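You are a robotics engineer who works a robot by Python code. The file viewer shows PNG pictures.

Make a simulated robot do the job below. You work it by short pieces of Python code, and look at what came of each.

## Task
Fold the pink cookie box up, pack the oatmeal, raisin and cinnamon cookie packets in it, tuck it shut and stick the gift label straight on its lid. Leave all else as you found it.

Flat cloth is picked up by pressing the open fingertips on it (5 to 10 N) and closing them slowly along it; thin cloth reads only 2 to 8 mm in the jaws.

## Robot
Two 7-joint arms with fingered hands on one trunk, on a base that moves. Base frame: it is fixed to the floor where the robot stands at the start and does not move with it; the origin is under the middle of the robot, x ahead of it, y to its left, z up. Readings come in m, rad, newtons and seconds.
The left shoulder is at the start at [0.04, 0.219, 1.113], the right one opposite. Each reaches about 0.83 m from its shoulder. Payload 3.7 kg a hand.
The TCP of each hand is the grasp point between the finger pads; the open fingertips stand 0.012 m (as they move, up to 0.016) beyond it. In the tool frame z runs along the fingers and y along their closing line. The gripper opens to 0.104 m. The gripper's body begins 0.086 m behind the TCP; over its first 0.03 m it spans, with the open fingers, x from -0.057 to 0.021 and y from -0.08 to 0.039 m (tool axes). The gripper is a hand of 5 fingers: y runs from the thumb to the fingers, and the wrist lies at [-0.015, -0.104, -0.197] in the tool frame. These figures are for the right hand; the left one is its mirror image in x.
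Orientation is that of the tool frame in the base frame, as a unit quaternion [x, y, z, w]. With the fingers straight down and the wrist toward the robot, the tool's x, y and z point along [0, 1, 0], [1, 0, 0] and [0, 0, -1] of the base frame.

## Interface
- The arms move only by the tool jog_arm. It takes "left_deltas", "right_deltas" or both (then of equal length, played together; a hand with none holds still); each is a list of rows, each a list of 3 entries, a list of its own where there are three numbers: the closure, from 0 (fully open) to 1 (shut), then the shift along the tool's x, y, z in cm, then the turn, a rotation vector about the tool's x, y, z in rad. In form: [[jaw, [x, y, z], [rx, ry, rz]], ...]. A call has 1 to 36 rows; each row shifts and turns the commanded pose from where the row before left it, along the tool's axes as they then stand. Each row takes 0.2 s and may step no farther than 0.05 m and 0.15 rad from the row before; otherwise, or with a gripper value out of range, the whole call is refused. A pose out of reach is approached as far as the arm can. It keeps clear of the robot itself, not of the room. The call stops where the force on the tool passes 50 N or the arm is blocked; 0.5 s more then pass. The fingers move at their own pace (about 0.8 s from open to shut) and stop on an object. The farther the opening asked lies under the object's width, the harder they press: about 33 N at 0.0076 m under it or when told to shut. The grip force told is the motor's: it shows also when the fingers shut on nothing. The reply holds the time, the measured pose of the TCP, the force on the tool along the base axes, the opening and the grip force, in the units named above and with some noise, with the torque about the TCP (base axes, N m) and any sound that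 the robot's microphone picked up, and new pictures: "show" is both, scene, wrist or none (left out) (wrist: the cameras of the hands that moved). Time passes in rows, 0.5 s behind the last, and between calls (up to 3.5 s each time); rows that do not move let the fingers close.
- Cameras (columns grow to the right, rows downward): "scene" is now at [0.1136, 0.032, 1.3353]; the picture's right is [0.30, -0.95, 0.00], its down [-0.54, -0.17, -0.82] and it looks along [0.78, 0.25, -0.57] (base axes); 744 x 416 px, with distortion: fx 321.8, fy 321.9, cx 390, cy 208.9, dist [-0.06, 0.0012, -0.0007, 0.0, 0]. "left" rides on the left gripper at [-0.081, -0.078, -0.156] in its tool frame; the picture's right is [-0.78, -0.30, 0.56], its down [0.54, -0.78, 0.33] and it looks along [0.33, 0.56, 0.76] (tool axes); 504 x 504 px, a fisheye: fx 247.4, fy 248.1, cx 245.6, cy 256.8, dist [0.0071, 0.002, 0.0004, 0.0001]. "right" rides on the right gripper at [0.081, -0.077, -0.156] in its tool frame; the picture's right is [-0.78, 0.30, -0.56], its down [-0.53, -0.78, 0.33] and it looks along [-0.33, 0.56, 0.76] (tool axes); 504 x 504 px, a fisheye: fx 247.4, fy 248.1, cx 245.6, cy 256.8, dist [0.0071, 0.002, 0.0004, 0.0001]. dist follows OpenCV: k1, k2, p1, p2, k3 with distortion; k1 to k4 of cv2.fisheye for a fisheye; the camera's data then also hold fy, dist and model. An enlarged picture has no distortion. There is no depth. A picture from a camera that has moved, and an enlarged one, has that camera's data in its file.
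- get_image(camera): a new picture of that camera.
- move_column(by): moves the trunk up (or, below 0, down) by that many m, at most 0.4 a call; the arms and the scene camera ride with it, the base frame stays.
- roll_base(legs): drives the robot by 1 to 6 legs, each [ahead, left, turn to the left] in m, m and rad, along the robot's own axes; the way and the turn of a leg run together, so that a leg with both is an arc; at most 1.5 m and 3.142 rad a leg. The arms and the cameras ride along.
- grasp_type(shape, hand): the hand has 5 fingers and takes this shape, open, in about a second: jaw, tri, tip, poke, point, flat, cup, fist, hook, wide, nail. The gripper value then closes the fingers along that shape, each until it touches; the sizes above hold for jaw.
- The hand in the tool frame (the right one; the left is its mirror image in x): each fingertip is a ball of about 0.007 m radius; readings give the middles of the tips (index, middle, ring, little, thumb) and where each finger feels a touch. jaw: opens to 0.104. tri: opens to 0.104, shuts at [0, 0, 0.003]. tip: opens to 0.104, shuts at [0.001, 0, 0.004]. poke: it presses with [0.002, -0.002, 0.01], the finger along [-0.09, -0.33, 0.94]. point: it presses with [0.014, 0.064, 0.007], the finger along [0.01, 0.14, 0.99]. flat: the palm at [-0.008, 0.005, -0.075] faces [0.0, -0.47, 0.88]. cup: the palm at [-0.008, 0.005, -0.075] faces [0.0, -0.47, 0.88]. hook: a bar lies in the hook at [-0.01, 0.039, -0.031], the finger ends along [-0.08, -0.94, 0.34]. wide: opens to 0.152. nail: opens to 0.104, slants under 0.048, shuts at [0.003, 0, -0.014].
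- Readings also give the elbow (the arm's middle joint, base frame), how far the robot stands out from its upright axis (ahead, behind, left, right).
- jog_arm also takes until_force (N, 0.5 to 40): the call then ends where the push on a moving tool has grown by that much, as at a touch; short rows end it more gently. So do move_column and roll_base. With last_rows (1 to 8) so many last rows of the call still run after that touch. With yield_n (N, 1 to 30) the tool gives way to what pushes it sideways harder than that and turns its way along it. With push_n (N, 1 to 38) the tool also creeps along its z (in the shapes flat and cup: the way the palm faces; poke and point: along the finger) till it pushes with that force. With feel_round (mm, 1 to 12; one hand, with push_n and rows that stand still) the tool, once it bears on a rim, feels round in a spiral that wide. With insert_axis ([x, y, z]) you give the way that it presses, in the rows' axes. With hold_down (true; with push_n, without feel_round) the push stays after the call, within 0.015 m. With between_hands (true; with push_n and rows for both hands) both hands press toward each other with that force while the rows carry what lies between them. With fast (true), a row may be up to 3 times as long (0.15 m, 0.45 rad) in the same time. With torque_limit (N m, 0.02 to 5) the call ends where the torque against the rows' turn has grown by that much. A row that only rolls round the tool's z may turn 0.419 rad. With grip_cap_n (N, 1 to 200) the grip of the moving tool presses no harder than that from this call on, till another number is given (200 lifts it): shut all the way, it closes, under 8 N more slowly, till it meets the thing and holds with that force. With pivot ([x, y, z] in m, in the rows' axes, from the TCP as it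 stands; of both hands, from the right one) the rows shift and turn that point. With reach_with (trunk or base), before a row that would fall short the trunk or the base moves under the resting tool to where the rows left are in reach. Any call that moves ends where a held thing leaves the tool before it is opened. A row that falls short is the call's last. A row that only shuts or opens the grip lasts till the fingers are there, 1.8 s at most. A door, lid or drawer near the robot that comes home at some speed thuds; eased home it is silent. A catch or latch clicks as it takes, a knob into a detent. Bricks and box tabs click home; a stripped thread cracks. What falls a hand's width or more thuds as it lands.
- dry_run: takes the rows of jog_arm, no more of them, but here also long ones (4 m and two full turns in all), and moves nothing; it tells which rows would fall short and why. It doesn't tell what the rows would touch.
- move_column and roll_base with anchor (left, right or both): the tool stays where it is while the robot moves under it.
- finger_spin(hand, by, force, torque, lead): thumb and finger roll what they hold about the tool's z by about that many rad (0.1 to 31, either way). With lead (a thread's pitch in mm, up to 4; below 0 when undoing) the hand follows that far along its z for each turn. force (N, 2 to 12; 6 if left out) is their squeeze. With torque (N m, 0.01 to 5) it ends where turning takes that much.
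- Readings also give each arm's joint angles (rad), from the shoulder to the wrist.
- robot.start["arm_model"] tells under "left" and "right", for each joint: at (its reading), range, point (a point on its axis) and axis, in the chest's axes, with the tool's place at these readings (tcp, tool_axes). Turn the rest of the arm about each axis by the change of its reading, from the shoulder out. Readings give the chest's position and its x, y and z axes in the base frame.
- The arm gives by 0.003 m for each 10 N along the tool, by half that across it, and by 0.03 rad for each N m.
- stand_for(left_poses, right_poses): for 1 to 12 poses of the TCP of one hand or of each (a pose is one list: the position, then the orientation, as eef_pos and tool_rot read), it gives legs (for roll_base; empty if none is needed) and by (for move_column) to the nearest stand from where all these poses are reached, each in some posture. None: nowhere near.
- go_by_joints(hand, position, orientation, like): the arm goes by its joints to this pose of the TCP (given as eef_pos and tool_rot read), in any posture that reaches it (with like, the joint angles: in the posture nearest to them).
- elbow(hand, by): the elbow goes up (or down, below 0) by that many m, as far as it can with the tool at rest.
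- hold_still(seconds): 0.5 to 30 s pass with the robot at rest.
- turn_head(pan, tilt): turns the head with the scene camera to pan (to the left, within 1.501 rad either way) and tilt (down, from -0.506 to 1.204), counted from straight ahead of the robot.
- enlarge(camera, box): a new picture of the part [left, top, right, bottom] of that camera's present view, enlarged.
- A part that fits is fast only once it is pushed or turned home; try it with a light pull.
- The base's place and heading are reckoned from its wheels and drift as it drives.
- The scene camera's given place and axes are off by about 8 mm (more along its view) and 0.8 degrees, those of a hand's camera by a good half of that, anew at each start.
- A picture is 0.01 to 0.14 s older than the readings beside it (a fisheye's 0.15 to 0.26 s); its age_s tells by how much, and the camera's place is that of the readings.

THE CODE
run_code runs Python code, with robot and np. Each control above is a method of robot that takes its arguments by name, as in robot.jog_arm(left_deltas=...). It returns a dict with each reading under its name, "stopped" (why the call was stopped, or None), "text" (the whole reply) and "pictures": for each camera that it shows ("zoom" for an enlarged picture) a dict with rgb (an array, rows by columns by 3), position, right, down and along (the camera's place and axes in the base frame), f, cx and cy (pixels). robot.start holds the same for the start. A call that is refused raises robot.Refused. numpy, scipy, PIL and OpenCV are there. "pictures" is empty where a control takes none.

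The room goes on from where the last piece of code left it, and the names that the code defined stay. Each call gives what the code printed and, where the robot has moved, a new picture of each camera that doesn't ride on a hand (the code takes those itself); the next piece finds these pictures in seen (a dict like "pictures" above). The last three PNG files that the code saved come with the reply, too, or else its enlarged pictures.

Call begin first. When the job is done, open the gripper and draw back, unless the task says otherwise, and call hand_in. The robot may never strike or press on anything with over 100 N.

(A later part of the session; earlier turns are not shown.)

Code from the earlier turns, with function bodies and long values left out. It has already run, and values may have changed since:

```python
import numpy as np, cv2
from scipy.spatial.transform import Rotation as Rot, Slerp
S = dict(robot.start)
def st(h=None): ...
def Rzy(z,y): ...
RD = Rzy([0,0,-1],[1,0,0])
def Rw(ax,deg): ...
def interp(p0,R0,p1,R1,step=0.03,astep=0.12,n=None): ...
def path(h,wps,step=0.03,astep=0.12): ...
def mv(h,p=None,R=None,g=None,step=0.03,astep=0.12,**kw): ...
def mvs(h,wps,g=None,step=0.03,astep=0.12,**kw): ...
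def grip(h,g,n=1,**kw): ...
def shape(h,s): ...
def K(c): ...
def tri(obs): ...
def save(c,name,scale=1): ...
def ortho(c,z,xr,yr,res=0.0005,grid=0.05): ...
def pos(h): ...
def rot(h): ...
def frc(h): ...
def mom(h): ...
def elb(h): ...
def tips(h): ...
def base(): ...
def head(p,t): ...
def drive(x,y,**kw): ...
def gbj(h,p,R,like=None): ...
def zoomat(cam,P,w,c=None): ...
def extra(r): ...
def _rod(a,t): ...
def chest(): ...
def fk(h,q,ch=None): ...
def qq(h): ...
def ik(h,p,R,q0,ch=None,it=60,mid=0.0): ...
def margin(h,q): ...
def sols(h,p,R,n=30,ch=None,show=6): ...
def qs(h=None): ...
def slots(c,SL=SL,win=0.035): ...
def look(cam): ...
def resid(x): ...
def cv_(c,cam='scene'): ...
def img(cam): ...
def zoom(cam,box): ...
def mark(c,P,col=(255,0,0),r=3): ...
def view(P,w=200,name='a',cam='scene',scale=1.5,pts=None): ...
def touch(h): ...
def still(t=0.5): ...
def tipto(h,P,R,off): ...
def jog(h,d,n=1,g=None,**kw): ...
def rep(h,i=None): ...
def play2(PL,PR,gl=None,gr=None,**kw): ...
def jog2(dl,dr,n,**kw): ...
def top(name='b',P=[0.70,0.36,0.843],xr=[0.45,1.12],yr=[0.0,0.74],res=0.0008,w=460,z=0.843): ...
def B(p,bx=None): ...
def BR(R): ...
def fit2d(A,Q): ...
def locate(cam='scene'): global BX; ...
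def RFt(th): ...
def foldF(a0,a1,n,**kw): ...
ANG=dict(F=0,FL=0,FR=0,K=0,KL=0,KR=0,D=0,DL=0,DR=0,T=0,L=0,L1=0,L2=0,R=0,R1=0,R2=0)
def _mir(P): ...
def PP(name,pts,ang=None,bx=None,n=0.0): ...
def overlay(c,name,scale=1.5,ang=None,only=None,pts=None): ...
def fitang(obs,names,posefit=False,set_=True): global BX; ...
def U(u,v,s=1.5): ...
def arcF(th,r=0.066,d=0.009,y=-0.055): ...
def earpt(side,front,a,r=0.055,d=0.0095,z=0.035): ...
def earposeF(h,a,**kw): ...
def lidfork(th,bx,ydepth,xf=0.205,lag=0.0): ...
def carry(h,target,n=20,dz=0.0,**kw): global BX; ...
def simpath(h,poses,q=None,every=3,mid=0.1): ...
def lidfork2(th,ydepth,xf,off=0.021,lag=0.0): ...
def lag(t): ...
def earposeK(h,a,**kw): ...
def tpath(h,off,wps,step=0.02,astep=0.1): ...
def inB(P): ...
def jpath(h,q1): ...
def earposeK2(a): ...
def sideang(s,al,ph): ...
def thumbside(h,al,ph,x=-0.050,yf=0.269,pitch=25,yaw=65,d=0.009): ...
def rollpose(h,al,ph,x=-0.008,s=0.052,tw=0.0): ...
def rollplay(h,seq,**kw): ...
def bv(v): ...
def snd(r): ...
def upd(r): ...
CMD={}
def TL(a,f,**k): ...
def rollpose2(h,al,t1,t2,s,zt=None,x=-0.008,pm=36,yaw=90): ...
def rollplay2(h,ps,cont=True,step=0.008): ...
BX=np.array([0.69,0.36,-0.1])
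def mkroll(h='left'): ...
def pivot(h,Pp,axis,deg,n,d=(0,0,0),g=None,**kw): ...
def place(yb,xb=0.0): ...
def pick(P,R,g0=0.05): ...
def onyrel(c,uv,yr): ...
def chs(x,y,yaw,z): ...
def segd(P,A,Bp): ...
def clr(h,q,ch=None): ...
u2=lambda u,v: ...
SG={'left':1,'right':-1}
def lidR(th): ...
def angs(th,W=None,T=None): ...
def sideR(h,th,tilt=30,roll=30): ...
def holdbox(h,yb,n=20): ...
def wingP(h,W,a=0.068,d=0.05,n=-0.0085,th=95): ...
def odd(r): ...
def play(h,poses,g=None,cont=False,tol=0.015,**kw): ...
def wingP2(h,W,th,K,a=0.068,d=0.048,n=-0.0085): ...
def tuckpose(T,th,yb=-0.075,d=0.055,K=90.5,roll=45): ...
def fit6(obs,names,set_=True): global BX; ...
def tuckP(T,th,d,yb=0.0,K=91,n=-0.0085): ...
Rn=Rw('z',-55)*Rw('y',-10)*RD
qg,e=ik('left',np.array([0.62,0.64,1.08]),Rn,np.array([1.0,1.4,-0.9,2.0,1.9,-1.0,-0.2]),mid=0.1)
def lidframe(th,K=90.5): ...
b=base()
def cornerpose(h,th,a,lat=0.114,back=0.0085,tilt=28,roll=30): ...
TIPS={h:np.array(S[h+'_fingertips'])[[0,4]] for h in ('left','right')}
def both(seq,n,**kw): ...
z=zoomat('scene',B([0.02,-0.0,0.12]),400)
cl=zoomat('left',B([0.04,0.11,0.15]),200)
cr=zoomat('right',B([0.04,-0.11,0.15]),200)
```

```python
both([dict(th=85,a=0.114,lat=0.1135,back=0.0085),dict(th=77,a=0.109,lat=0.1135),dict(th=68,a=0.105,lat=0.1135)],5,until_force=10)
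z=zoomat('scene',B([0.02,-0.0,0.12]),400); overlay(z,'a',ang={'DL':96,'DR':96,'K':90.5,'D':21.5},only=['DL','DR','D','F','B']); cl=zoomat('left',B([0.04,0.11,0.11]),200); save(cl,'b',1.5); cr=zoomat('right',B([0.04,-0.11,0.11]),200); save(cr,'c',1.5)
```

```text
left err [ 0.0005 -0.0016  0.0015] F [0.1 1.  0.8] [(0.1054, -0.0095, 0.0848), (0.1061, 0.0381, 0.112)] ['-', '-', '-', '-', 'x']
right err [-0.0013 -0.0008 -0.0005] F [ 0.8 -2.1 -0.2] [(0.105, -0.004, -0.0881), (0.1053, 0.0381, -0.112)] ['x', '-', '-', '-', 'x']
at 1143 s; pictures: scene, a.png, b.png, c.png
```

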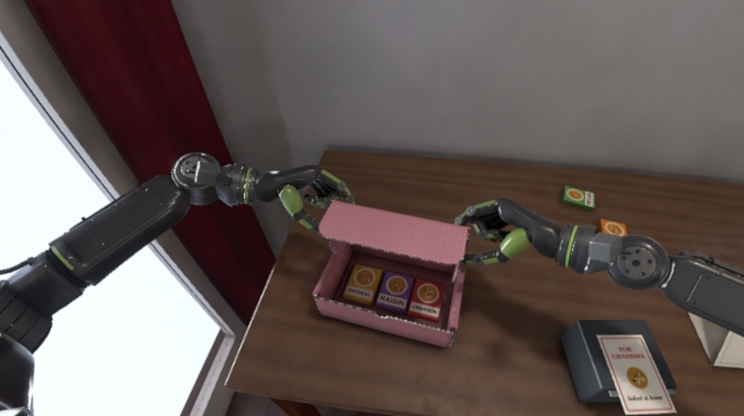

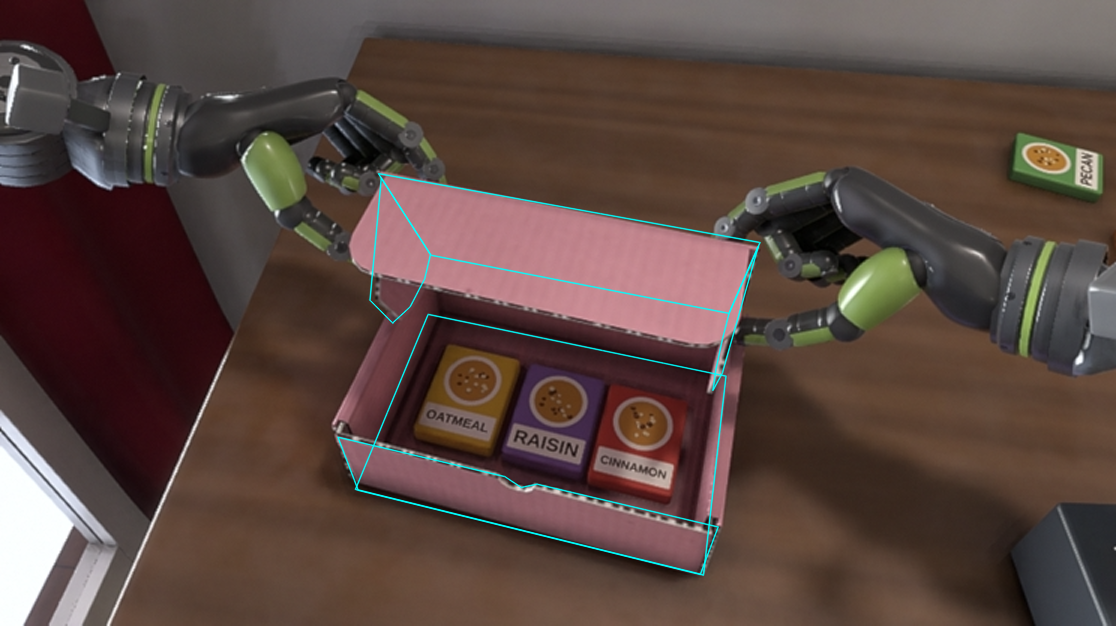

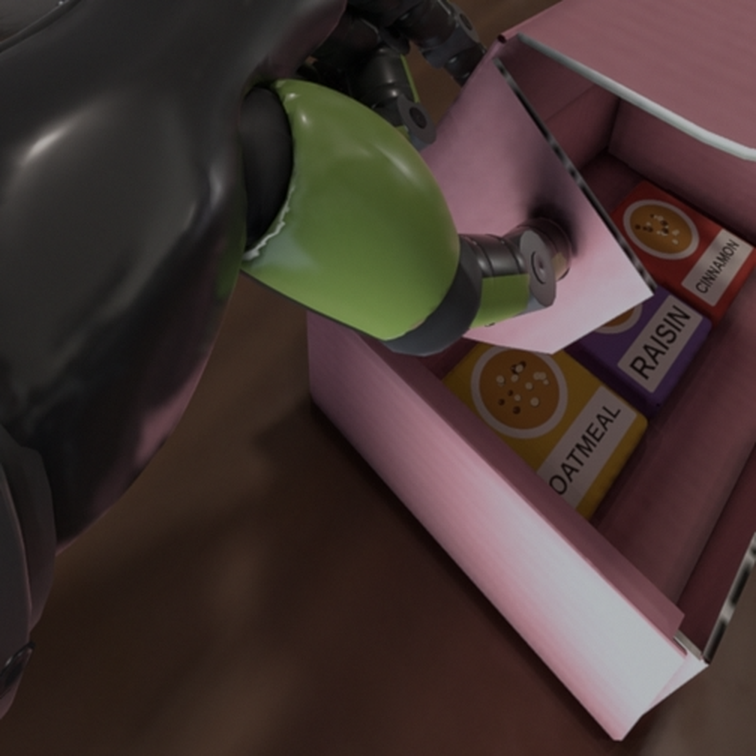

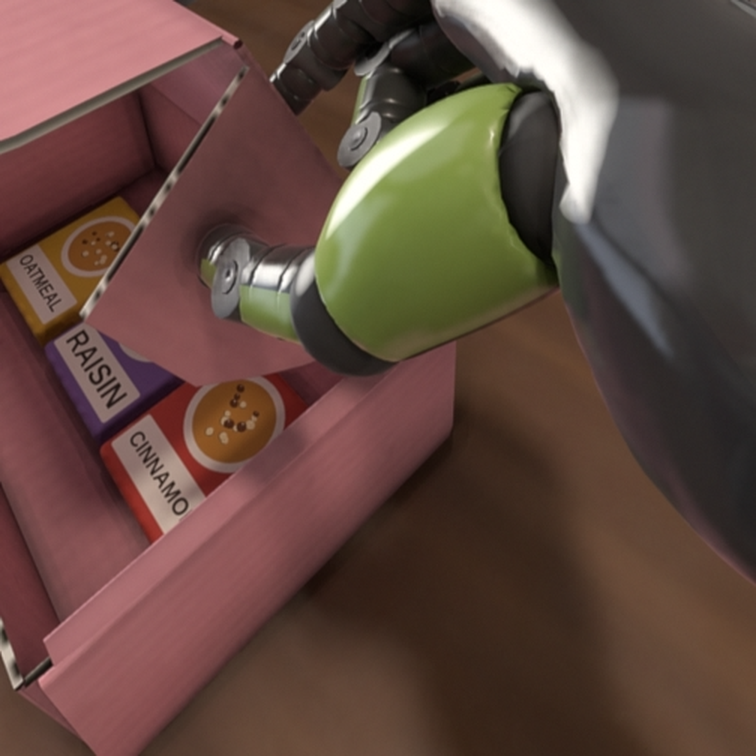

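```python
r=both([dict(th=60,a=0.104,lat=0.1145),dict(th=50,a=0.104,lat=0.1145)],4,until_force=10)
if not r['stopped']: r=both([dict(th=42,a=0.105,lat=0.1145),dict(th=33,a=0.106,lat=0.1145)],4,until_force=10)
qs()
z=zoomat('scene',B([0.02,-0.0,0.10]),400); overlay(z,'a',ang={'DL':96,'DR':96,'K':90.5,'D':56.5},only=['T','D','F','B']); cl=zoomat('left',B([0.0,0.11,0.1]),230); save(cl,'b',1.5); cr=zoomat('right',B([0.0,-0.11,0.1]),230); save(cr,'c',1.5)
```

```text
left err [-0.0005 -0.0015 -0.0007] F [1.5 1.4 1.1] [(0.103, -0.0079, 0.086), (0.1039, 0.0413, 0.1136)] ['x', '-', '-', '-', 'x']
right err [-0.0006 -0.0001  0.001 ] F [ 0.  -2.2  0.7] [(0.1052, -0.0056, -0.0884), (0.1055, 0.0365, -0.1123)] ['-', '-', '-', '-', 'x']
left err [ 0.0012  0.0017 -0.0011] F [0.5 1.5 0.8] [(0.104, -0.0081, 0.0891), (0.1042, 0.0394, 0.1161)] ['x', '-', '-', '-', 'x']
right err [ 0.0015  0.0024 -0.0009] F [ 1.3 -1.6  0.9] [(0.1046, -0.0066, -0.0854), (0.1047, 0.0368, -0.1096)] ['x', '-', '-', '-', 'x']
left [ 0.251  0.941 -0.482  1.791  2.463 -0.784 -1.274] elbow [0.4149 0.8047 1.0233]
right [ 0.902  1.133 -1.573  2.157  1.478  0.325 -0.201] elbow [ 0.5032 -0.1643  1.1099]
at 1148 s; pictures: scene, a.png, b.png, c.png
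```

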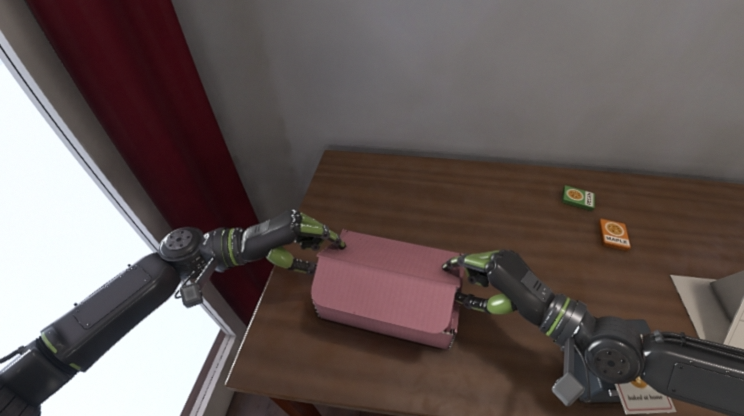

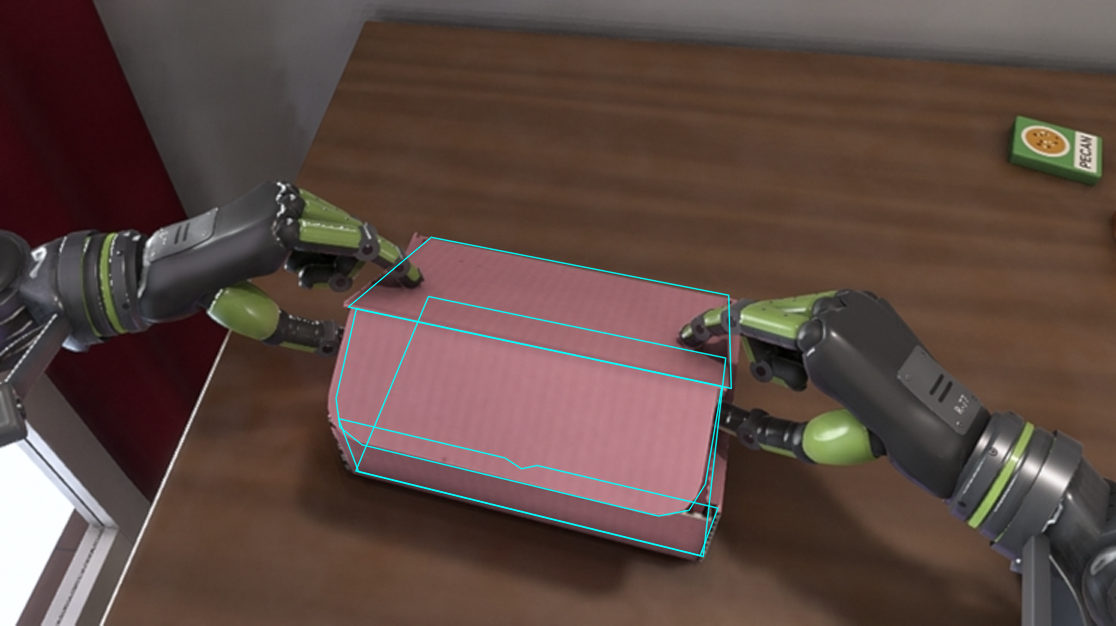

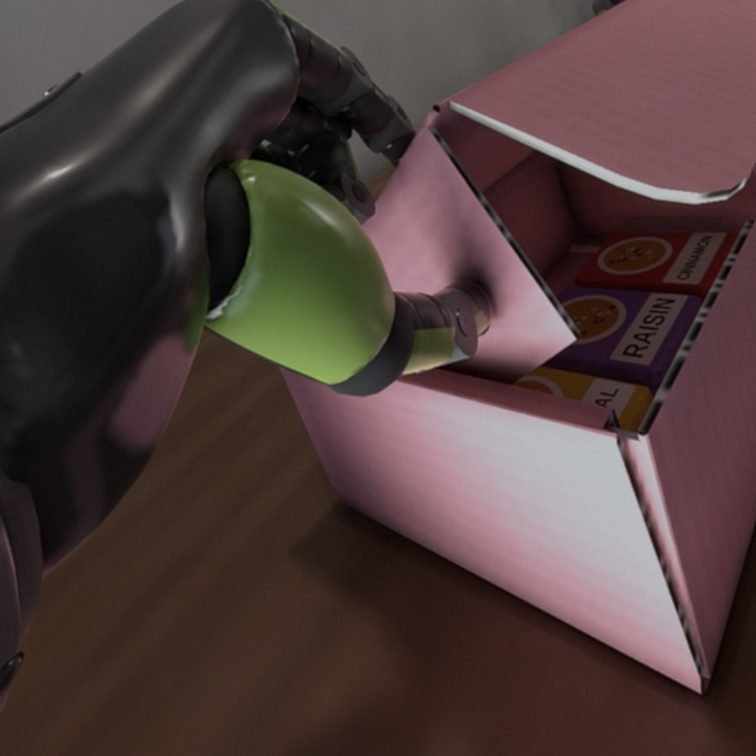

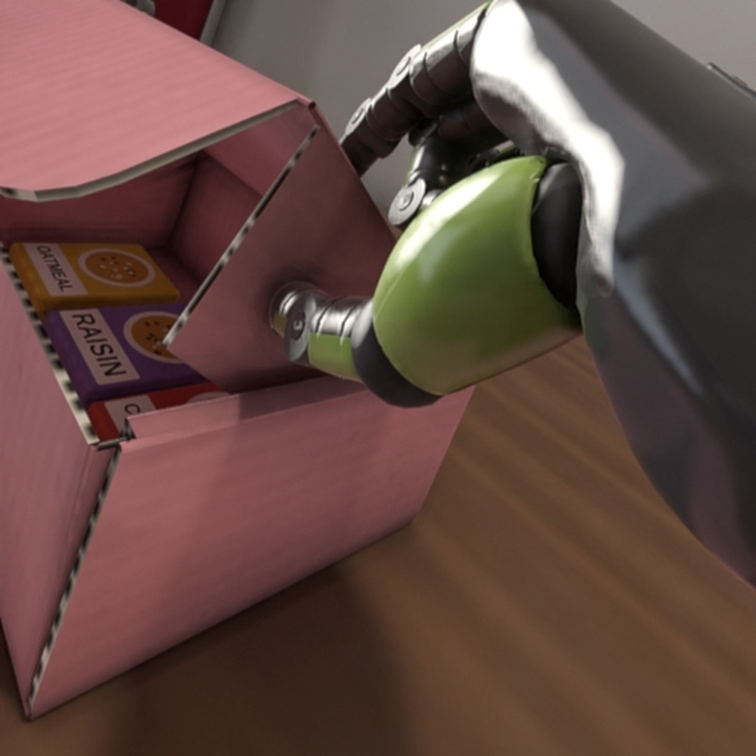

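```python
both([dict(th=33,a=0.106,lat=0.125),dict(th=38,a=0.11,lat=0.135,back=0.012),dict(th=45,a=0.115,lat=0.16,back=0.018),dict(th=50,a=0.125,lat=0.19,back=0.02)],4)
z=zoomat('scene',B([0.0,-0.0,0.10]),330); save(z,'a',1.5); cl=zoomat('left',B([0.0,0.11,0.1]),200); save(cl,'b',1.5); cr=zoomat('right',B([0.0,-0.11,0.1]),200); save(cr,'c',1.5)
```

```text
left err [-0.0016 -0.0004  0.0007] F [-1.  -0.1 -0.7] [(0.1265, -0.0192, 0.1622), (0.1264, 0.0283, 0.1896)] ['x']
right err [-0.001   0.0004 -0.0003] F [ 0.  -0.9 -0.7] [(0.1252, -0.0185, -0.1622), (0.126, 0.029, -0.1893)] ['x']
at 1152 s; pictures: scene, a.png, b.png, c.png
```

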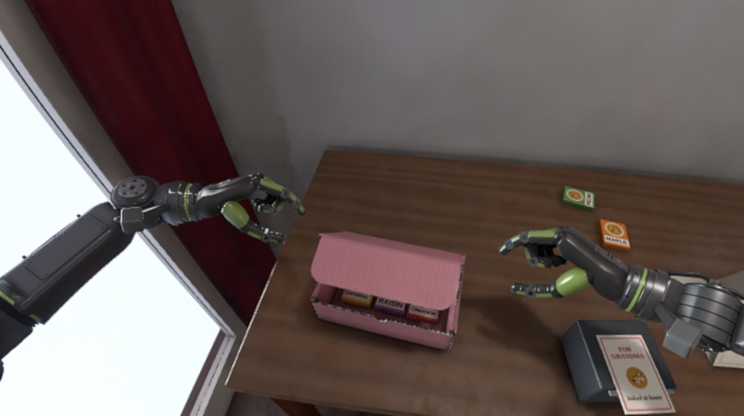

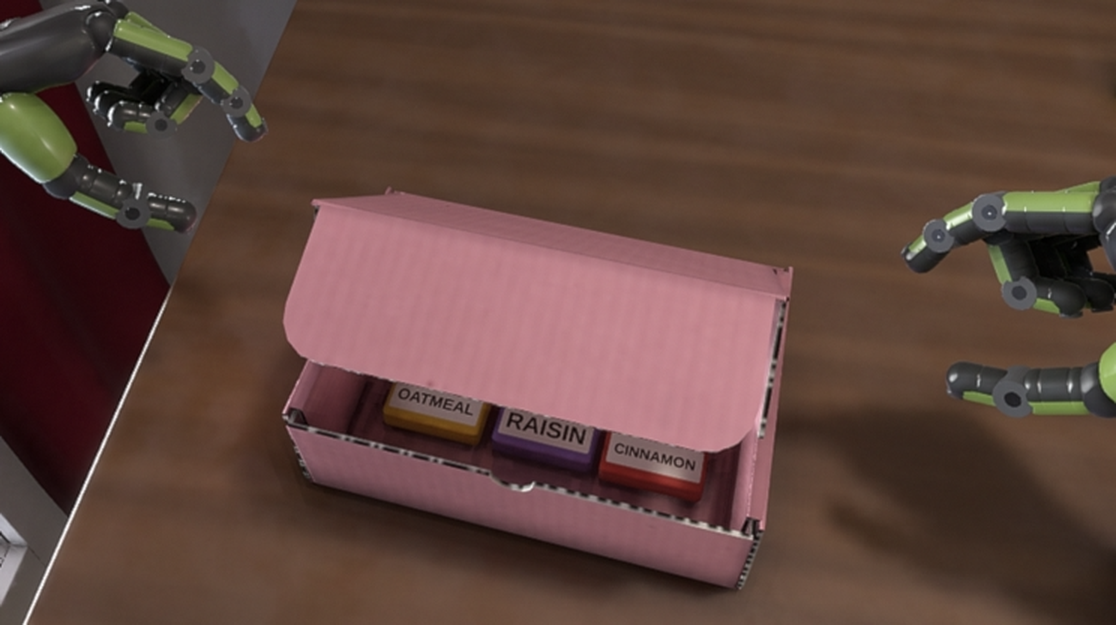

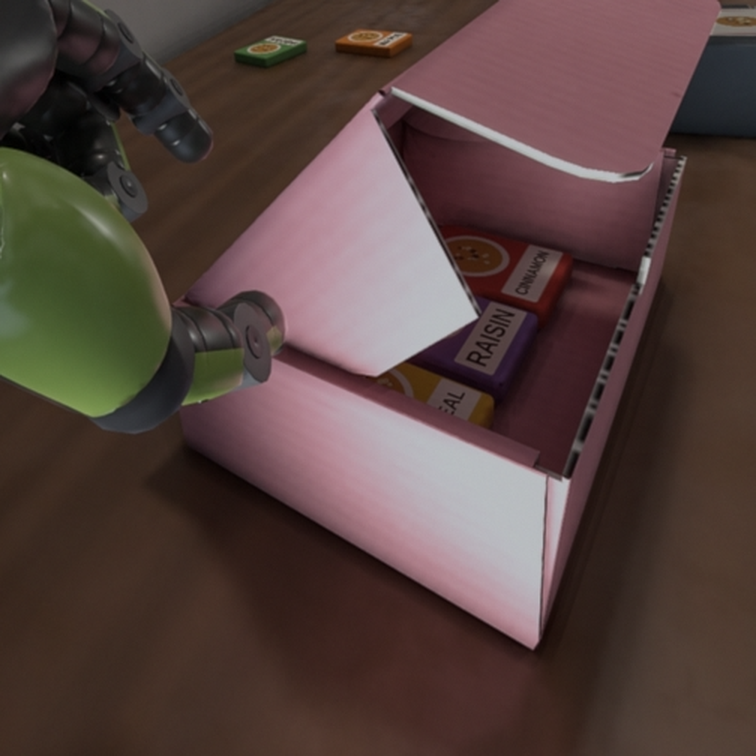

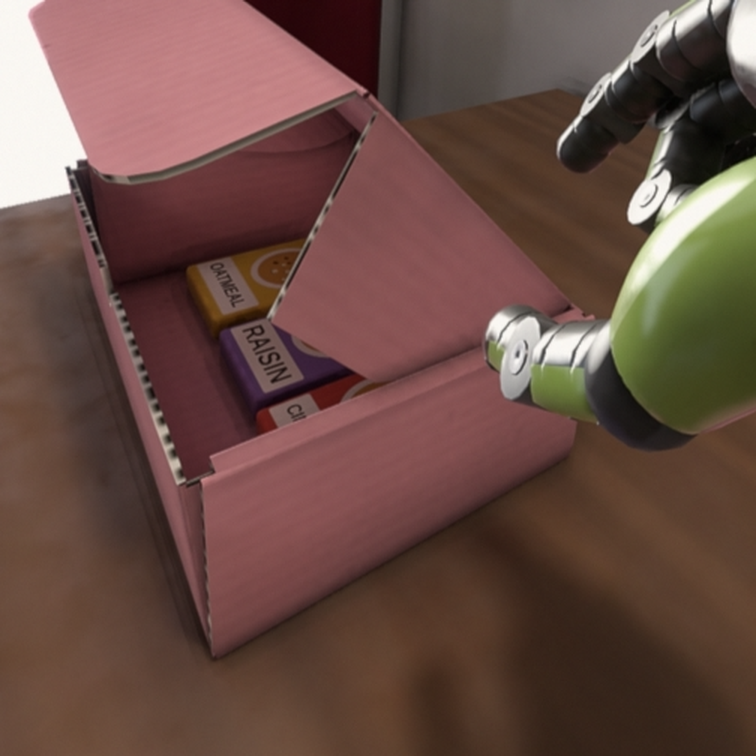

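```python
ANG.update(D=44,DL=90,DR=90)
obs=[(z,U(286,423),'F',(-0.1545,0.118)),(z,U(755,540),'F',(-0.1545,-0.118)),(z,U(314,203),'D',(0.3035,0.11)),(z,U(786,299),'D',(0.3035,-0.11)),(z,U(312,361),'T',(0.3765,0.084)),(z,U(716,452),'T',(0.3765,-0.084)),
(cl,U(566,477),'F',(-0.1545,0.118)),(cl,U(686,158),'F',(-0.1545,-0.118)),(cl,U(382,94),'D',(0.3035,0.11)),(cl,U(478,316),'DL',(0.273,0.178)),(cl,U(374,377),'DL',(0.219,0.178)),(cl,U(641,177),'T',(0.3765,0.084)),(cl,U(535,649),'B',(-0.078,0.123)),
(cr,U(183,484),'F',(-0.1545,-0.118)),(cr,U(68,168),'F',(-0.1545,0.118)),(cr,U(368,96),'D',(0.3035,-0.11)),(cr,U(270,320),'DR',(0.273,-0.178)),(cr,U(104,178),'T',(0.3765,-0.084)),(cr,U(214,658),'B',(-0.078,-0.123)),(cr,U(574,452),'B',(0.078,-0.123)),(cr,U(594,316),'R',(0.0775,-0.199))]
fitang(obs,['F','K','D','T','DL','DR'],posefit=True); overlay(cl,'b'); overlay(cr,'c')
for nm,o in [('F TL',[(z,U(286,423)),(cl,U(566,477)),(cr,U(68,168))]),('F TR',[(z,U(755,540)),(cl,U(686,158)),(cr,U(183,484))]),('D L',[(z,U(314,203)),(cl,U(382,94))]),('D R',[(z,U(786,299)),(cr,U(368,96))]),('T L',[(z,U(312,361)),(cl,U(641,177))]),('T R',[(z,U(716,452)),(cr,U(104,178))])]:
    p,res=tri(o); print(nm,inB(p),(res*1000).round(1))
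print(inB(PP('F',(-0.1545,0))),inB(PP('K',(0.1545,0))),inB(PP('D',(0.3035,0))),inB(PP('T',(0.3765,0))))
```

```text
{'F': 85.2, 'K': 90.2, 'D': 41.6, 'T': 69.1, 'DL': 86.4, 'DR': 87.1} box [0.753  0.3799] yaw -5.9 res mm [1.8 0.4 1.6 2.  3.8 6.2 1.4 1.7 0.2 1.1 1.3 1.9 0.4 1.7 3.6 1.8 1.6 2.2 0.6 0.2 0.2]
F TL [-0.0823  0.1189  0.0739] [2. 1. 2.]
F TR [-0.083  -0.1182  0.0747] [0.7 1.2 0.8]
D L [-0.024   0.1103  0.1872] [0.7 0.7]
D R [-0.0231 -0.1086  0.1852] [0. 0.]
T L [-0.0902  0.0874  0.163 ] [0.4 0.4]
T R [-0.0897 -0.0897  0.1634] [0.1 0.1]
[-0.083  -0.      0.0762] [ 0.0762 -0.      0.0765] [-0.0231 -0.      0.1876] [-0.0913  0.      0.1615]
at 1152 s; pictures: b.png, c.png
```

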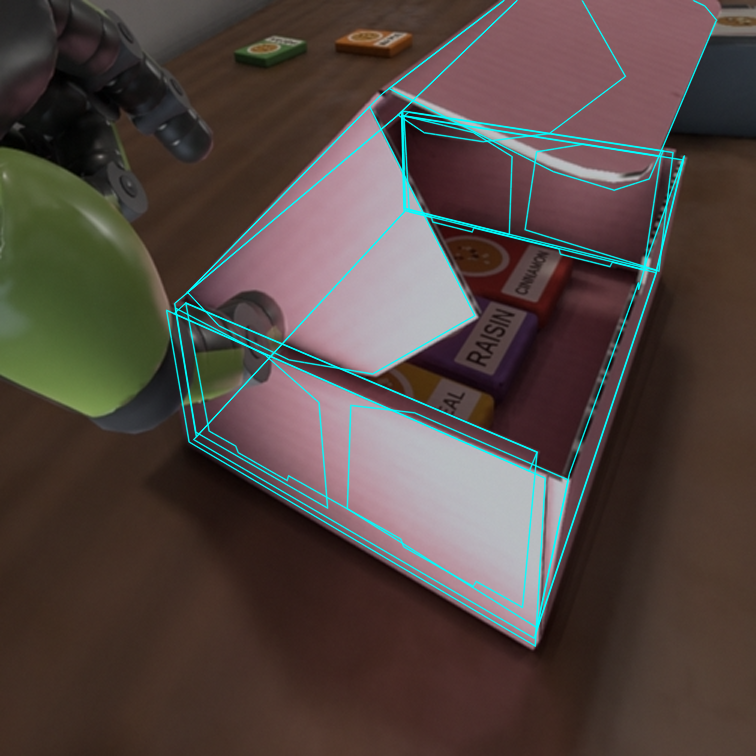

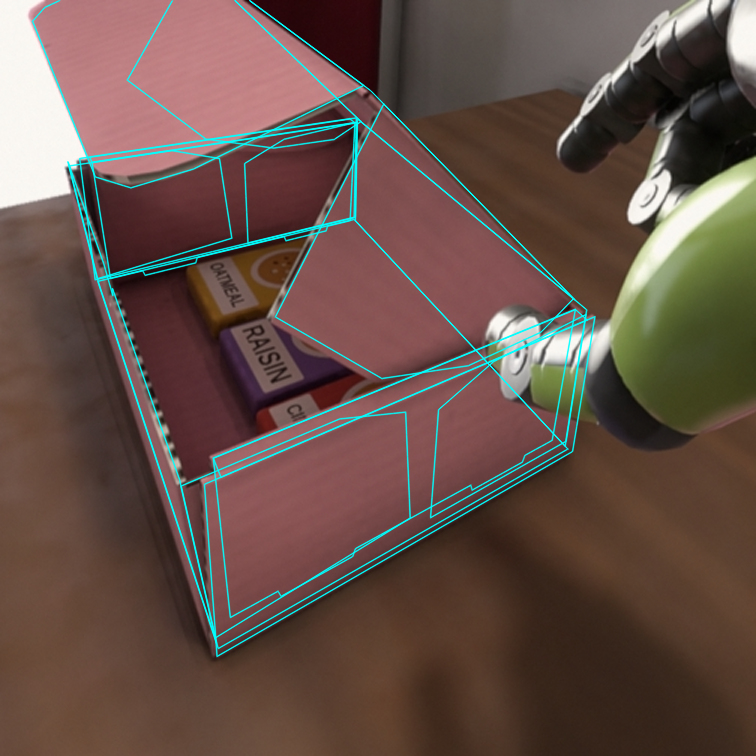

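```python
shape('right','tri'); grip('right',0.42,4); grip('left',0.60,3)
TIPS={h:np.array(S[h+'_fingertips'])[[0,4]] for h in ('left','right')}; print(TIPS)
def backstop(gap=0.0,lat=0.136,z=0.05,tilt=35,roll=42):
    R=sideR('right',90,tilt,roll); ti,tt=TIPS['right']; Ri=Rot.from_rotvec([0,0,-BX[2]])*R
    di,dt=Ri.apply(ti),Ri.apply(tt)
    return B([0.078+0.0075+gap-di[0],-lat-dt[1],z-di[2]]),R
def tuckgrip(th,T,yb=-0.06,back=0.024,up=0.0085,roll=0,K=90.2):
    H,u,n=lidframe(th,K); Cc=H+0.149*u+bv([0,yb,0]); ti,tt=TIPS['left']; L=np.linalg.norm(ti-tt)
    I=Cc-back*u-up*n; t=np.radians(T); tv=np.cos(t)*u+np.sin(t)*n; o=np.sin(t)*u-np.cos(t)*n
    w=Cc+0.0085*o-I; d=-w@tv+np.sqrt((w@tv)**2-w@w+L*L); Th=Cc+0.0085*o+d*tv
    y=(I-Th)/L; z=np.cross(bv([0,1,0]),y); r=np.radians(roll)
    R=Rzy(z*np.cos(r)+bv([0,-1,0])*np.sin(r),y)
    return 0.5*(I+Th)-R.apply(0.5*(ti+tt)),R,d
for th,T in [(48,66),(35,69),(35,102),(20,102)]:
    p,R,d=tuckgrip(th,T); print(th,T,inB(p),'d %.3f'%d,R.as_matrix()[:,2].round(2))
for bx_,zc_ in [(0.26,1.17),(0.28,1.19)]:
    ch=chs(bx_,0.33,2,zc_); print('base',bx_,zc_)
    p,R=backstop(); q,e=ik('right',p,R,np.array([0.8,0.8,-0.8,1.4,2.0,-1.0,0.0]),ch,mid=0.1); print('R',q.round(2),'%.4f'%e,fk('right',q,ch)[2][[3,5]].round(2).tolist())
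    q=np.array([1.2,0.5,-1.2,2.0,0.9,-1.5,1.2])
    for th,T in [(48,66),(35,69),(35,85),(35,102),(28,102),(20,102)]:
        p,R,d=tuckgrip(th,T); q,e=ik('left',p,R,q,ch,mid=0.1); print('L',q.round(2),'%.4f'%e,fk('left',q,ch)[2][[3,5]].round(2).tolist())
```

```text
{'left': array([[-0.0002,  0.0272,  0.0044],
       [ 0.0002, -0.0289,  0.0034]]), 'right': array([[ 0.0091,  0.0371,  0.0034],
       [-0.0001, -0.0376,  0.0028]])}
48 66 [-0.0271 -0.06    0.184 ] d 0.032 [-0.19  0.02 -0.98]
35 69 [-0.0487 -0.06    0.157 ] d 0.032 [ 0.07 -0.01 -1.  ]
35 102 [-0.0468 -0.06    0.1449] d 0.042 [ 0.5  -0.05 -0.87]
20 102 [-0.0603 -0.06    0.1107] d 0.042 [ 0.7  -0.07 -0.71]
base 0.26 1.17
R [ 0.83  0.62 -0.83  1.32  1.75 -0.99  0.05] 0.0000 [[0.52, -0.05, 1.0], [0.79, 0.07, 1.01]]
L [ 1.69  0.29 -1.48  1.75  1.26 -1.55  1.31] 0.0000 [[0.6, 0.63, 1.21], [0.66, 0.34, 1.24]]
L [ 1.73  0.34 -1.66  2.05  0.96 -1.49  1.64] 0.0000 [[0.59, 0.64, 1.22], [0.58, 0.35, 1.19]]
L [ 1.7   0.33 -1.74  2.17  0.69 -1.56  1.78] 0.0000 [[0.59, 0.64, 1.21], [0.55, 0.36, 1.16]]
L [ 1.53  0.31 -1.79  2.25  0.27 -1.74  1.82] 0.0000 [[0.6, 0.64, 1.16], [0.51, 0.36, 1.11]]
L [ 1.24  0.33 -1.71  2.27 -0.11 -1.82  1.63] 0.0000 [[0.58, 0.64, 1.07], [0.49, 0.36, 1.07]]
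L [ 0.8   0.36 -1.51  2.24 -0.59 -1.66  1.33] 0.0000 [[0.51, 0.65, 0.96], [0.48, 0.36, 1.02]]
base 0.28 1.19
R [ 0.77  0.65 -0.84  1.39  1.75 -0.94  0.05] 0.0000 [[0.52, -0.06, 1.01], [0.79, 0.07, 1.01]]
L [ 1.65  0.3  -1.5   1.83  1.22 -1.56  1.39] 0.0000 [[0.62, 0.63, 1.22], [0.66, 0.34, 1.24]]
L [ 1.69  0.33 -1.69  2.12  0.91 -1.52  1.71] 0.0000 [[0.61, 0.64, 1.23], [0.58, 0.35, 1.19]]
L [ 1.66  0.31 -1.78  2.23  0.63 -1.61  1.85] 0.0000 [[0.62, 0.64, 1.21], [0.55, 0.36, 1.16]]
L [ 1.46  0.29 -1.82  2.29  0.19 -1.81  1.84] 0.0000 [[0.62, 0.63, 1.15], [0.51, 0.36, 1.11]]
L [ 1.11  0.33 -1.7   2.29 -0.25 -1.84  1.56] 0.0001 [[0.58, 0.64, 1.05], [0.49, 0.36, 1.07]]
L [ 0.64  0.36 -1.47  2.24 -0.73 -1.6   1.28] 0.0000 [[0.49, 0.65, 0.95], [0.48, 0.36, 1.02]]
at 1156 s; pictures: scene
```

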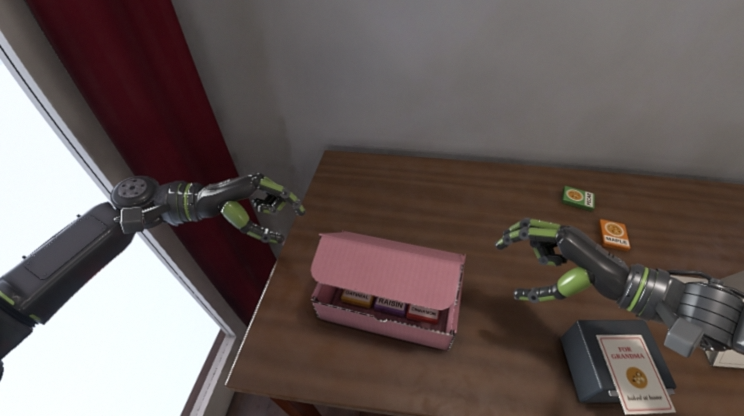

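```python
mv('left',B([0.0,0.19,0.22]),Rw('z',-45)*RD); qs('left')
b=base(); r=drive(b[0]-0.058,b[1]); upd(robot.move_column(by=-0.015)); qs()
p,R=backstop(gap=0.02,lat=0.18,z=0.075,roll=48)
wps=[(p+[0,-0.01,0.05],R),(p,R)]
simpath('right',path('right',wps),every=3)
mvs('right',wps,step=0.02); qs('right')
z=zoomat('scene',B([0.0,-0.0,0.10]),330); overlay(z,'a'); cr=zoomat('right',B([0.0,-0.11,0.08]),220); overlay(cr,'c')
```

```text
left [ 1.145  1.093 -0.855  1.988  1.524 -1.302 -0.005] elbow [0.4996 0.8305 1.1527]
base [0.2691 0.3281 0.0366] None
left [ 1.138  1.094 -0.852  1.988  1.524 -1.299 -0.009] elbow [0.4393 0.832  1.1392]
right [ 1.51   1.381 -2.007  2.162  0.679  0.271  1.093] elbow [ 0.4068 -0.1925  1.1817]
0 [ 1.6   1.29 -2.05  2.08  0.42  0.22  1.47] e 0.000 elb [ 0.43 -0.19  1.19] wr [0.62 0.   1.07]
3 [ 1.85  0.97 -2.3   1.73  0.04  0.37  2.23] e 0.000 elb [ 0.52 -0.14  1.23] wr [0.72 0.02 1.09]
6 [ 1.73  0.75 -2.25  1.38 -0.12  0.57  2.54] e 0.000 elb [ 0.57 -0.09  1.22] wr [0.79 0.03 1.08]
7 [ 1.64  0.74 -2.2   1.35 -0.14  0.55  2.52] e 0.000 elb [ 0.57 -0.08  1.2 ] wr [0.79 0.04 1.05]
right [ 1.712  0.705 -2.328  1.351  0.061  0.555  2.374] elbow [ 0.5727 -0.0731  1.2145]
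at 1163 s; pictures: scene, a.png, c.png
```

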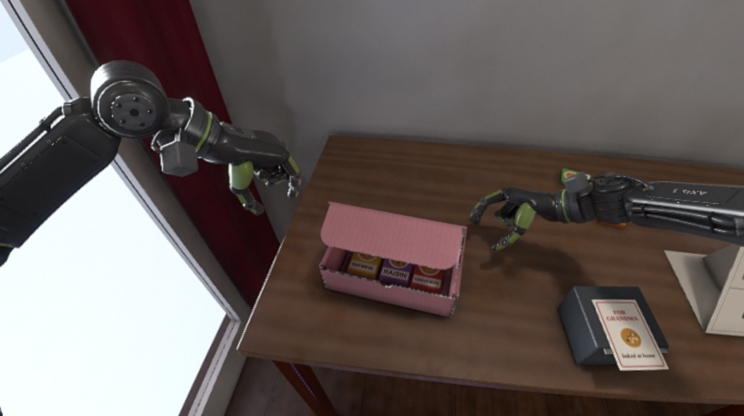

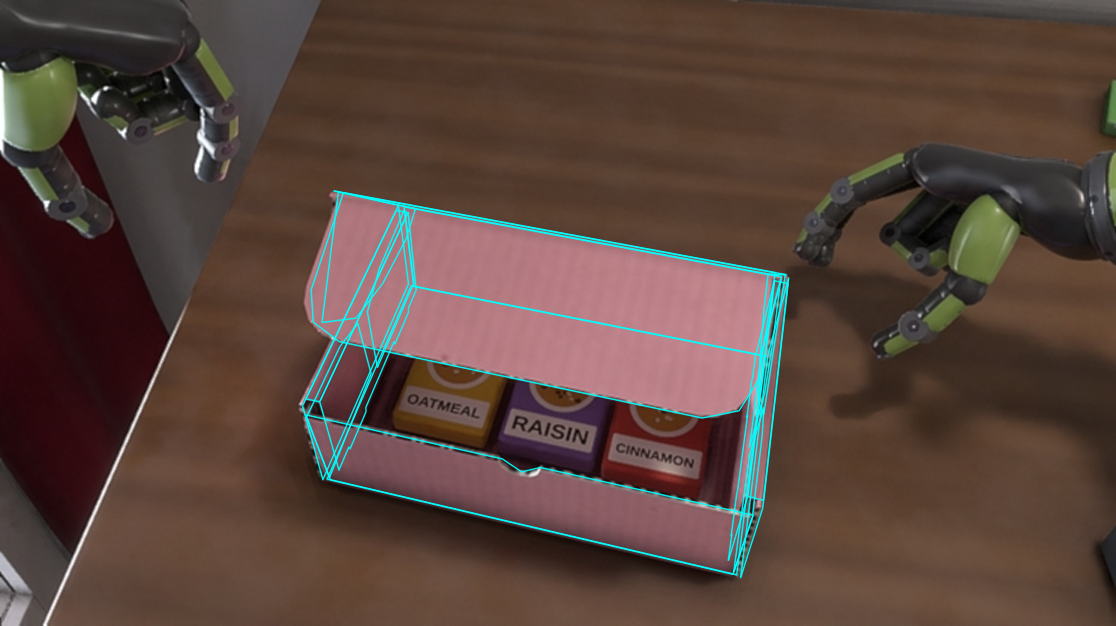

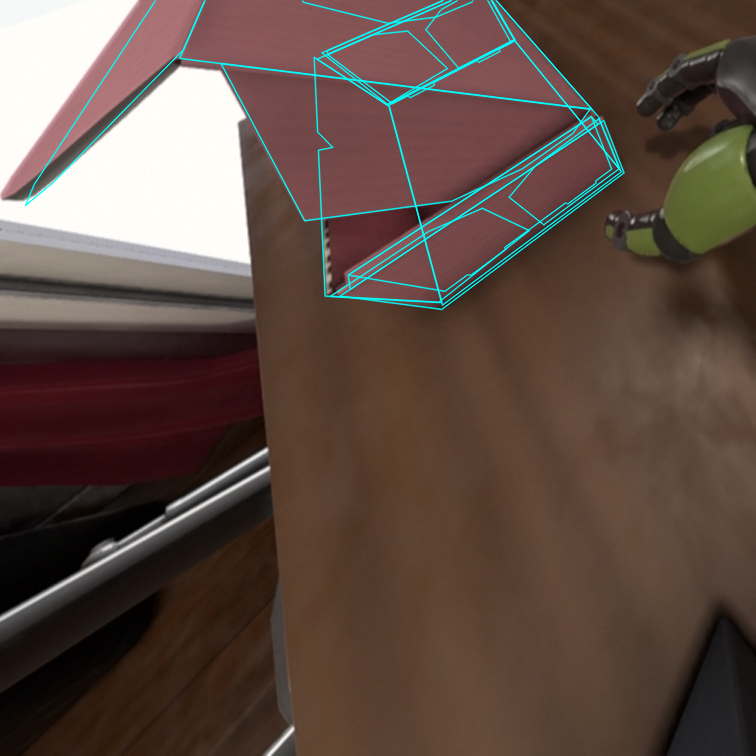

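```python
BX=BX+np.array([0.001,0.001,0.0])
kb=dict(tilt=32,roll=32)
p,R=backstop(gap=0.012,lat=0.17,z=0.055,**kb); mv('right',p,R,step=0.02)
p,R=backstop(gap=0.008,lat=0.136,z=0.05,**kb); mv('right',p,R,step=0.008,until_force=2); rep('right'); print(inB(tips('right')))
p,R=backstop(gap=0.0005,lat=0.136,z=0.05,**kb); mv('right',p,R,step=0.003); rep('right'); print(inB(tips('right'))[[0,1,4]]); qs('right')
kt=dict(yb=-0.055,roll=12)
p,R,d=tuckgrip(48,66,**kt)
mvs('left',[(B([-0.03,0.12,0.26]),BR(Rw('z',-15)*RD)),(p+[0,0,0.06],R),(p+[0,0,0.015],R)],step=0.025); rep('left'); qs('left')
z=zoomat('scene',B([0.0,-0.0,0.10]),330); overlay(z,'a'); cr=zoomat('right',B([-0.04,-0.11,0.1]),170); overlay(cr,'c'); cl=zoomat('left',B([-0.07,-0.06,0.12]),250); overlay(cl,'b',only=['T','F','D'])
```

```text
right p [0.8064 0.2551 0.8861] F [-0.3  0.3  0.3] tip [[0.8363, 0.2783, 0.8918], [0.7716, 0.2406, 0.8847]] 
[[ 0.0924 -0.0935  0.0488]
 [ 0.0972 -0.1013  0.033 ]
 [ 0.0915 -0.175   0.0521]
 [ 0.0969 -0.1848  0.0443]
 [ 0.0319 -0.1377  0.0417]]
right p [0.8    0.257  0.8866] F [0.8 0.2 0.2] tip [[0.83, 0.2802, 0.8924], [0.7652, 0.2426, 0.8851]] 
[[ 0.086  -0.0924  0.0494]
 [ 0.0907 -0.1001  0.0335]
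 [ 0.0254 -0.1364  0.0421]]
right [ 1.454  0.689 -2.131  1.272  0.234  0.621  2.297] elbow [ 0.5749 -0.065   1.1552]
left p [0.7206 0.3292 1.0434] F [-0.3 -0.2 -0.6] tip [[0.7463, 0.3253, 1.0342], [0.6917, 0.3318, 1.0454]] 
left [ 1.326  0.354 -1.107  1.883  1.054 -1.677  1.286] elbow [0.593  0.6528 1.132 ]
at 1171 s; pictures: scene, a.png, c.png, b.png
```

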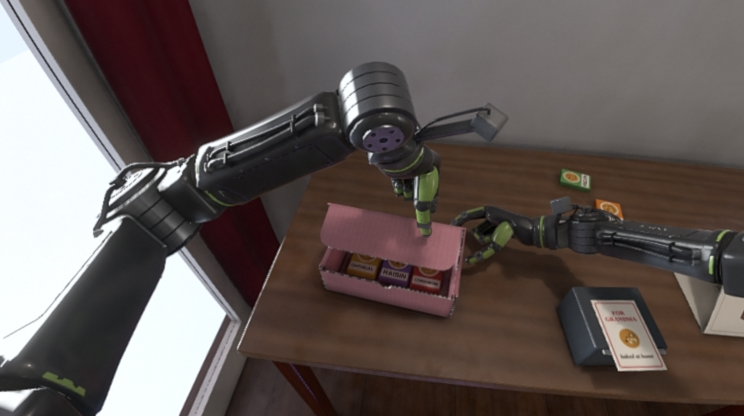

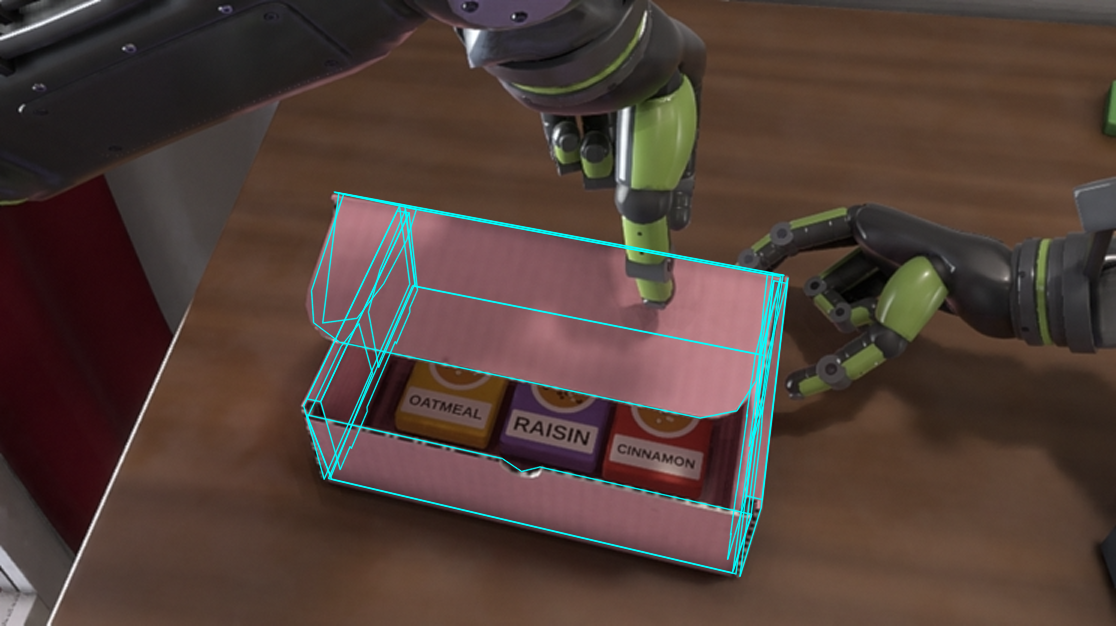

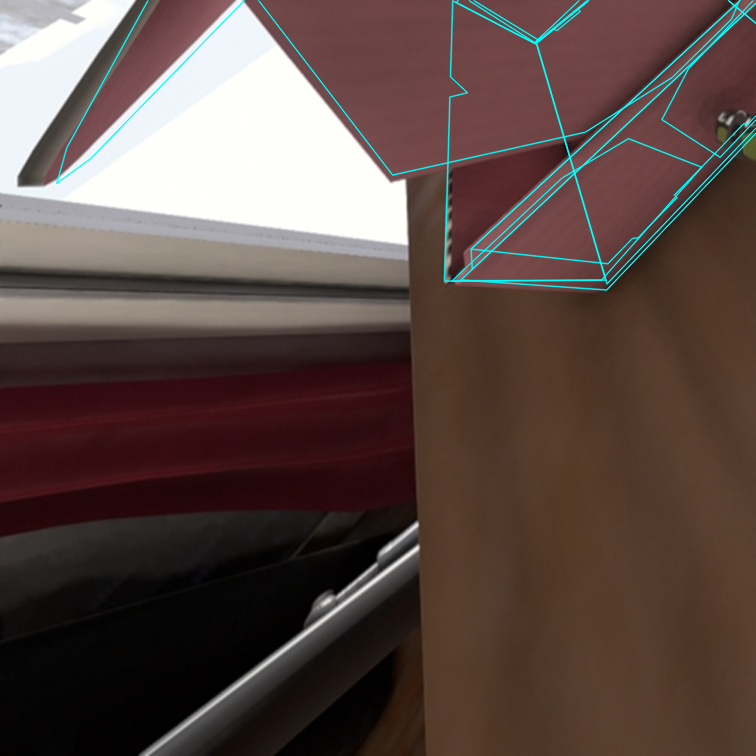

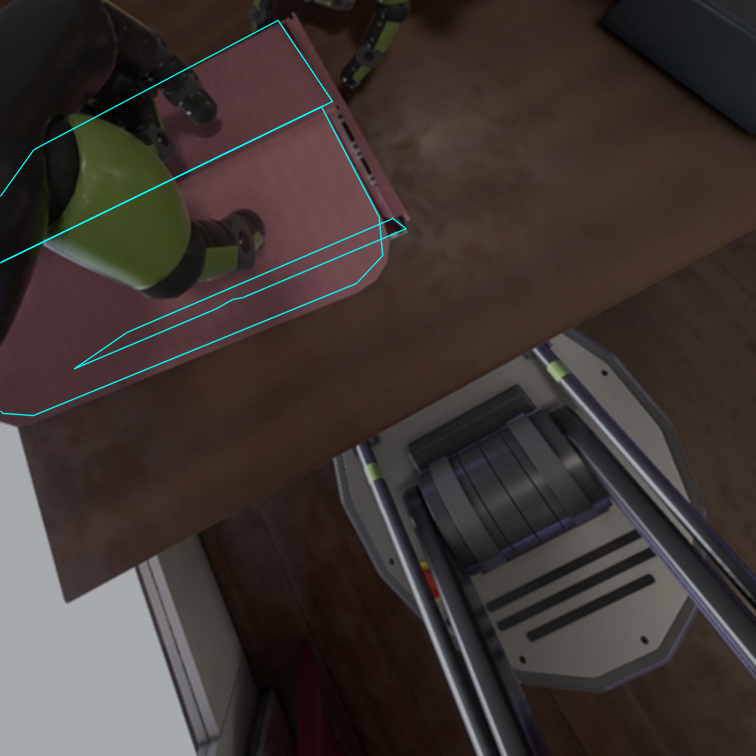

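```python
def tg(seq,n=4,**kw):
    p0,R0=pos('left'),rot('left'); out=[]
    for th,T in seq:
        p1,R1,d=tuckgrip(th,T,**kt); out+=interp(p0,R0,p1,R1,n=n); p0,R0=p1,R1
    r=play('left',out,**kw); still(0.5)
    Rz=Rot.from_rotvec([0,0,-BX[2]])
    print('L err',Rz.apply(pos('left')-p0).round(4),'F',Rz.apply(frc('left')).round(1),inB(tips('left'))[[0,4]].round(4).tolist(),touch('left'))
    print('R F',Rz.apply(frc('right')).round(1),inB(tips('right'))[[0,1,4]].round(4).tolist(),touch('right')); return r
def look3(ang):
    global z,cl,cr
    z=zoomat('scene',B([-0.02,-0.0,0.08]),280); overlay(z,'a',ang=ang,only=['T','F','D']); cr=zoomat('right',B([-0.05,-0.11,0.1]),120); overlay(cr,'c',ang=ang,only=['T','F','D']); cl=zoomat('left',B([-0.07,-0.06,0.1]),220); overlay(cl,'b',ang=ang,only=['T','F','D'])
r=tg([(48,66),(42,68),(37,70)],until_force=8)
if not r['stopped']: r=tg([(37,80),(37,92)],until_force=8)
qs('left'); look3({'D':52.8,'T':92})
```

```text
L err [ 0.0005 -0.0005 -0.0027] F [-1.1  0.2  0.8] [[-0.0179, -0.0559, 0.1554], [-0.0742, -0.0553, 0.1537]] left_touch: [-, -, -, -, [0.0009, -0.0246, 0.0088]]
R F [-0.7  0.1  0.2] [[0.0864, -0.0922, 0.0516], [0.0912, -0.0998, 0.0356], [0.0259, -0.1363, 0.0442]] 
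L err [-0.0003  0.0014  0.0032] F [-1.4 -0.9  1.5] [[-0.0186, -0.0537, 0.1612], [-0.0722, -0.0536, 0.1438]] left_touch: [-, -, -, -, [0.0056, -0.0288, 0.0112]]
R F [ 1.4 -0.2  0.1] [[0.0864, -0.0923, 0.0516], [0.0911, -0.1, 0.0356], [0.0258, -0.1364, 0.0444]] right_touch: [[0.0106, 0.0328, 0.0076], -, -, -, -]
left [ 1.155  0.48  -1.365  2.292  0.311 -1.571  1.51 ] elbow [0.5621 0.6904 1.0809]
at 1177 s; pictures: scene, a.png, c.png, b.png
```

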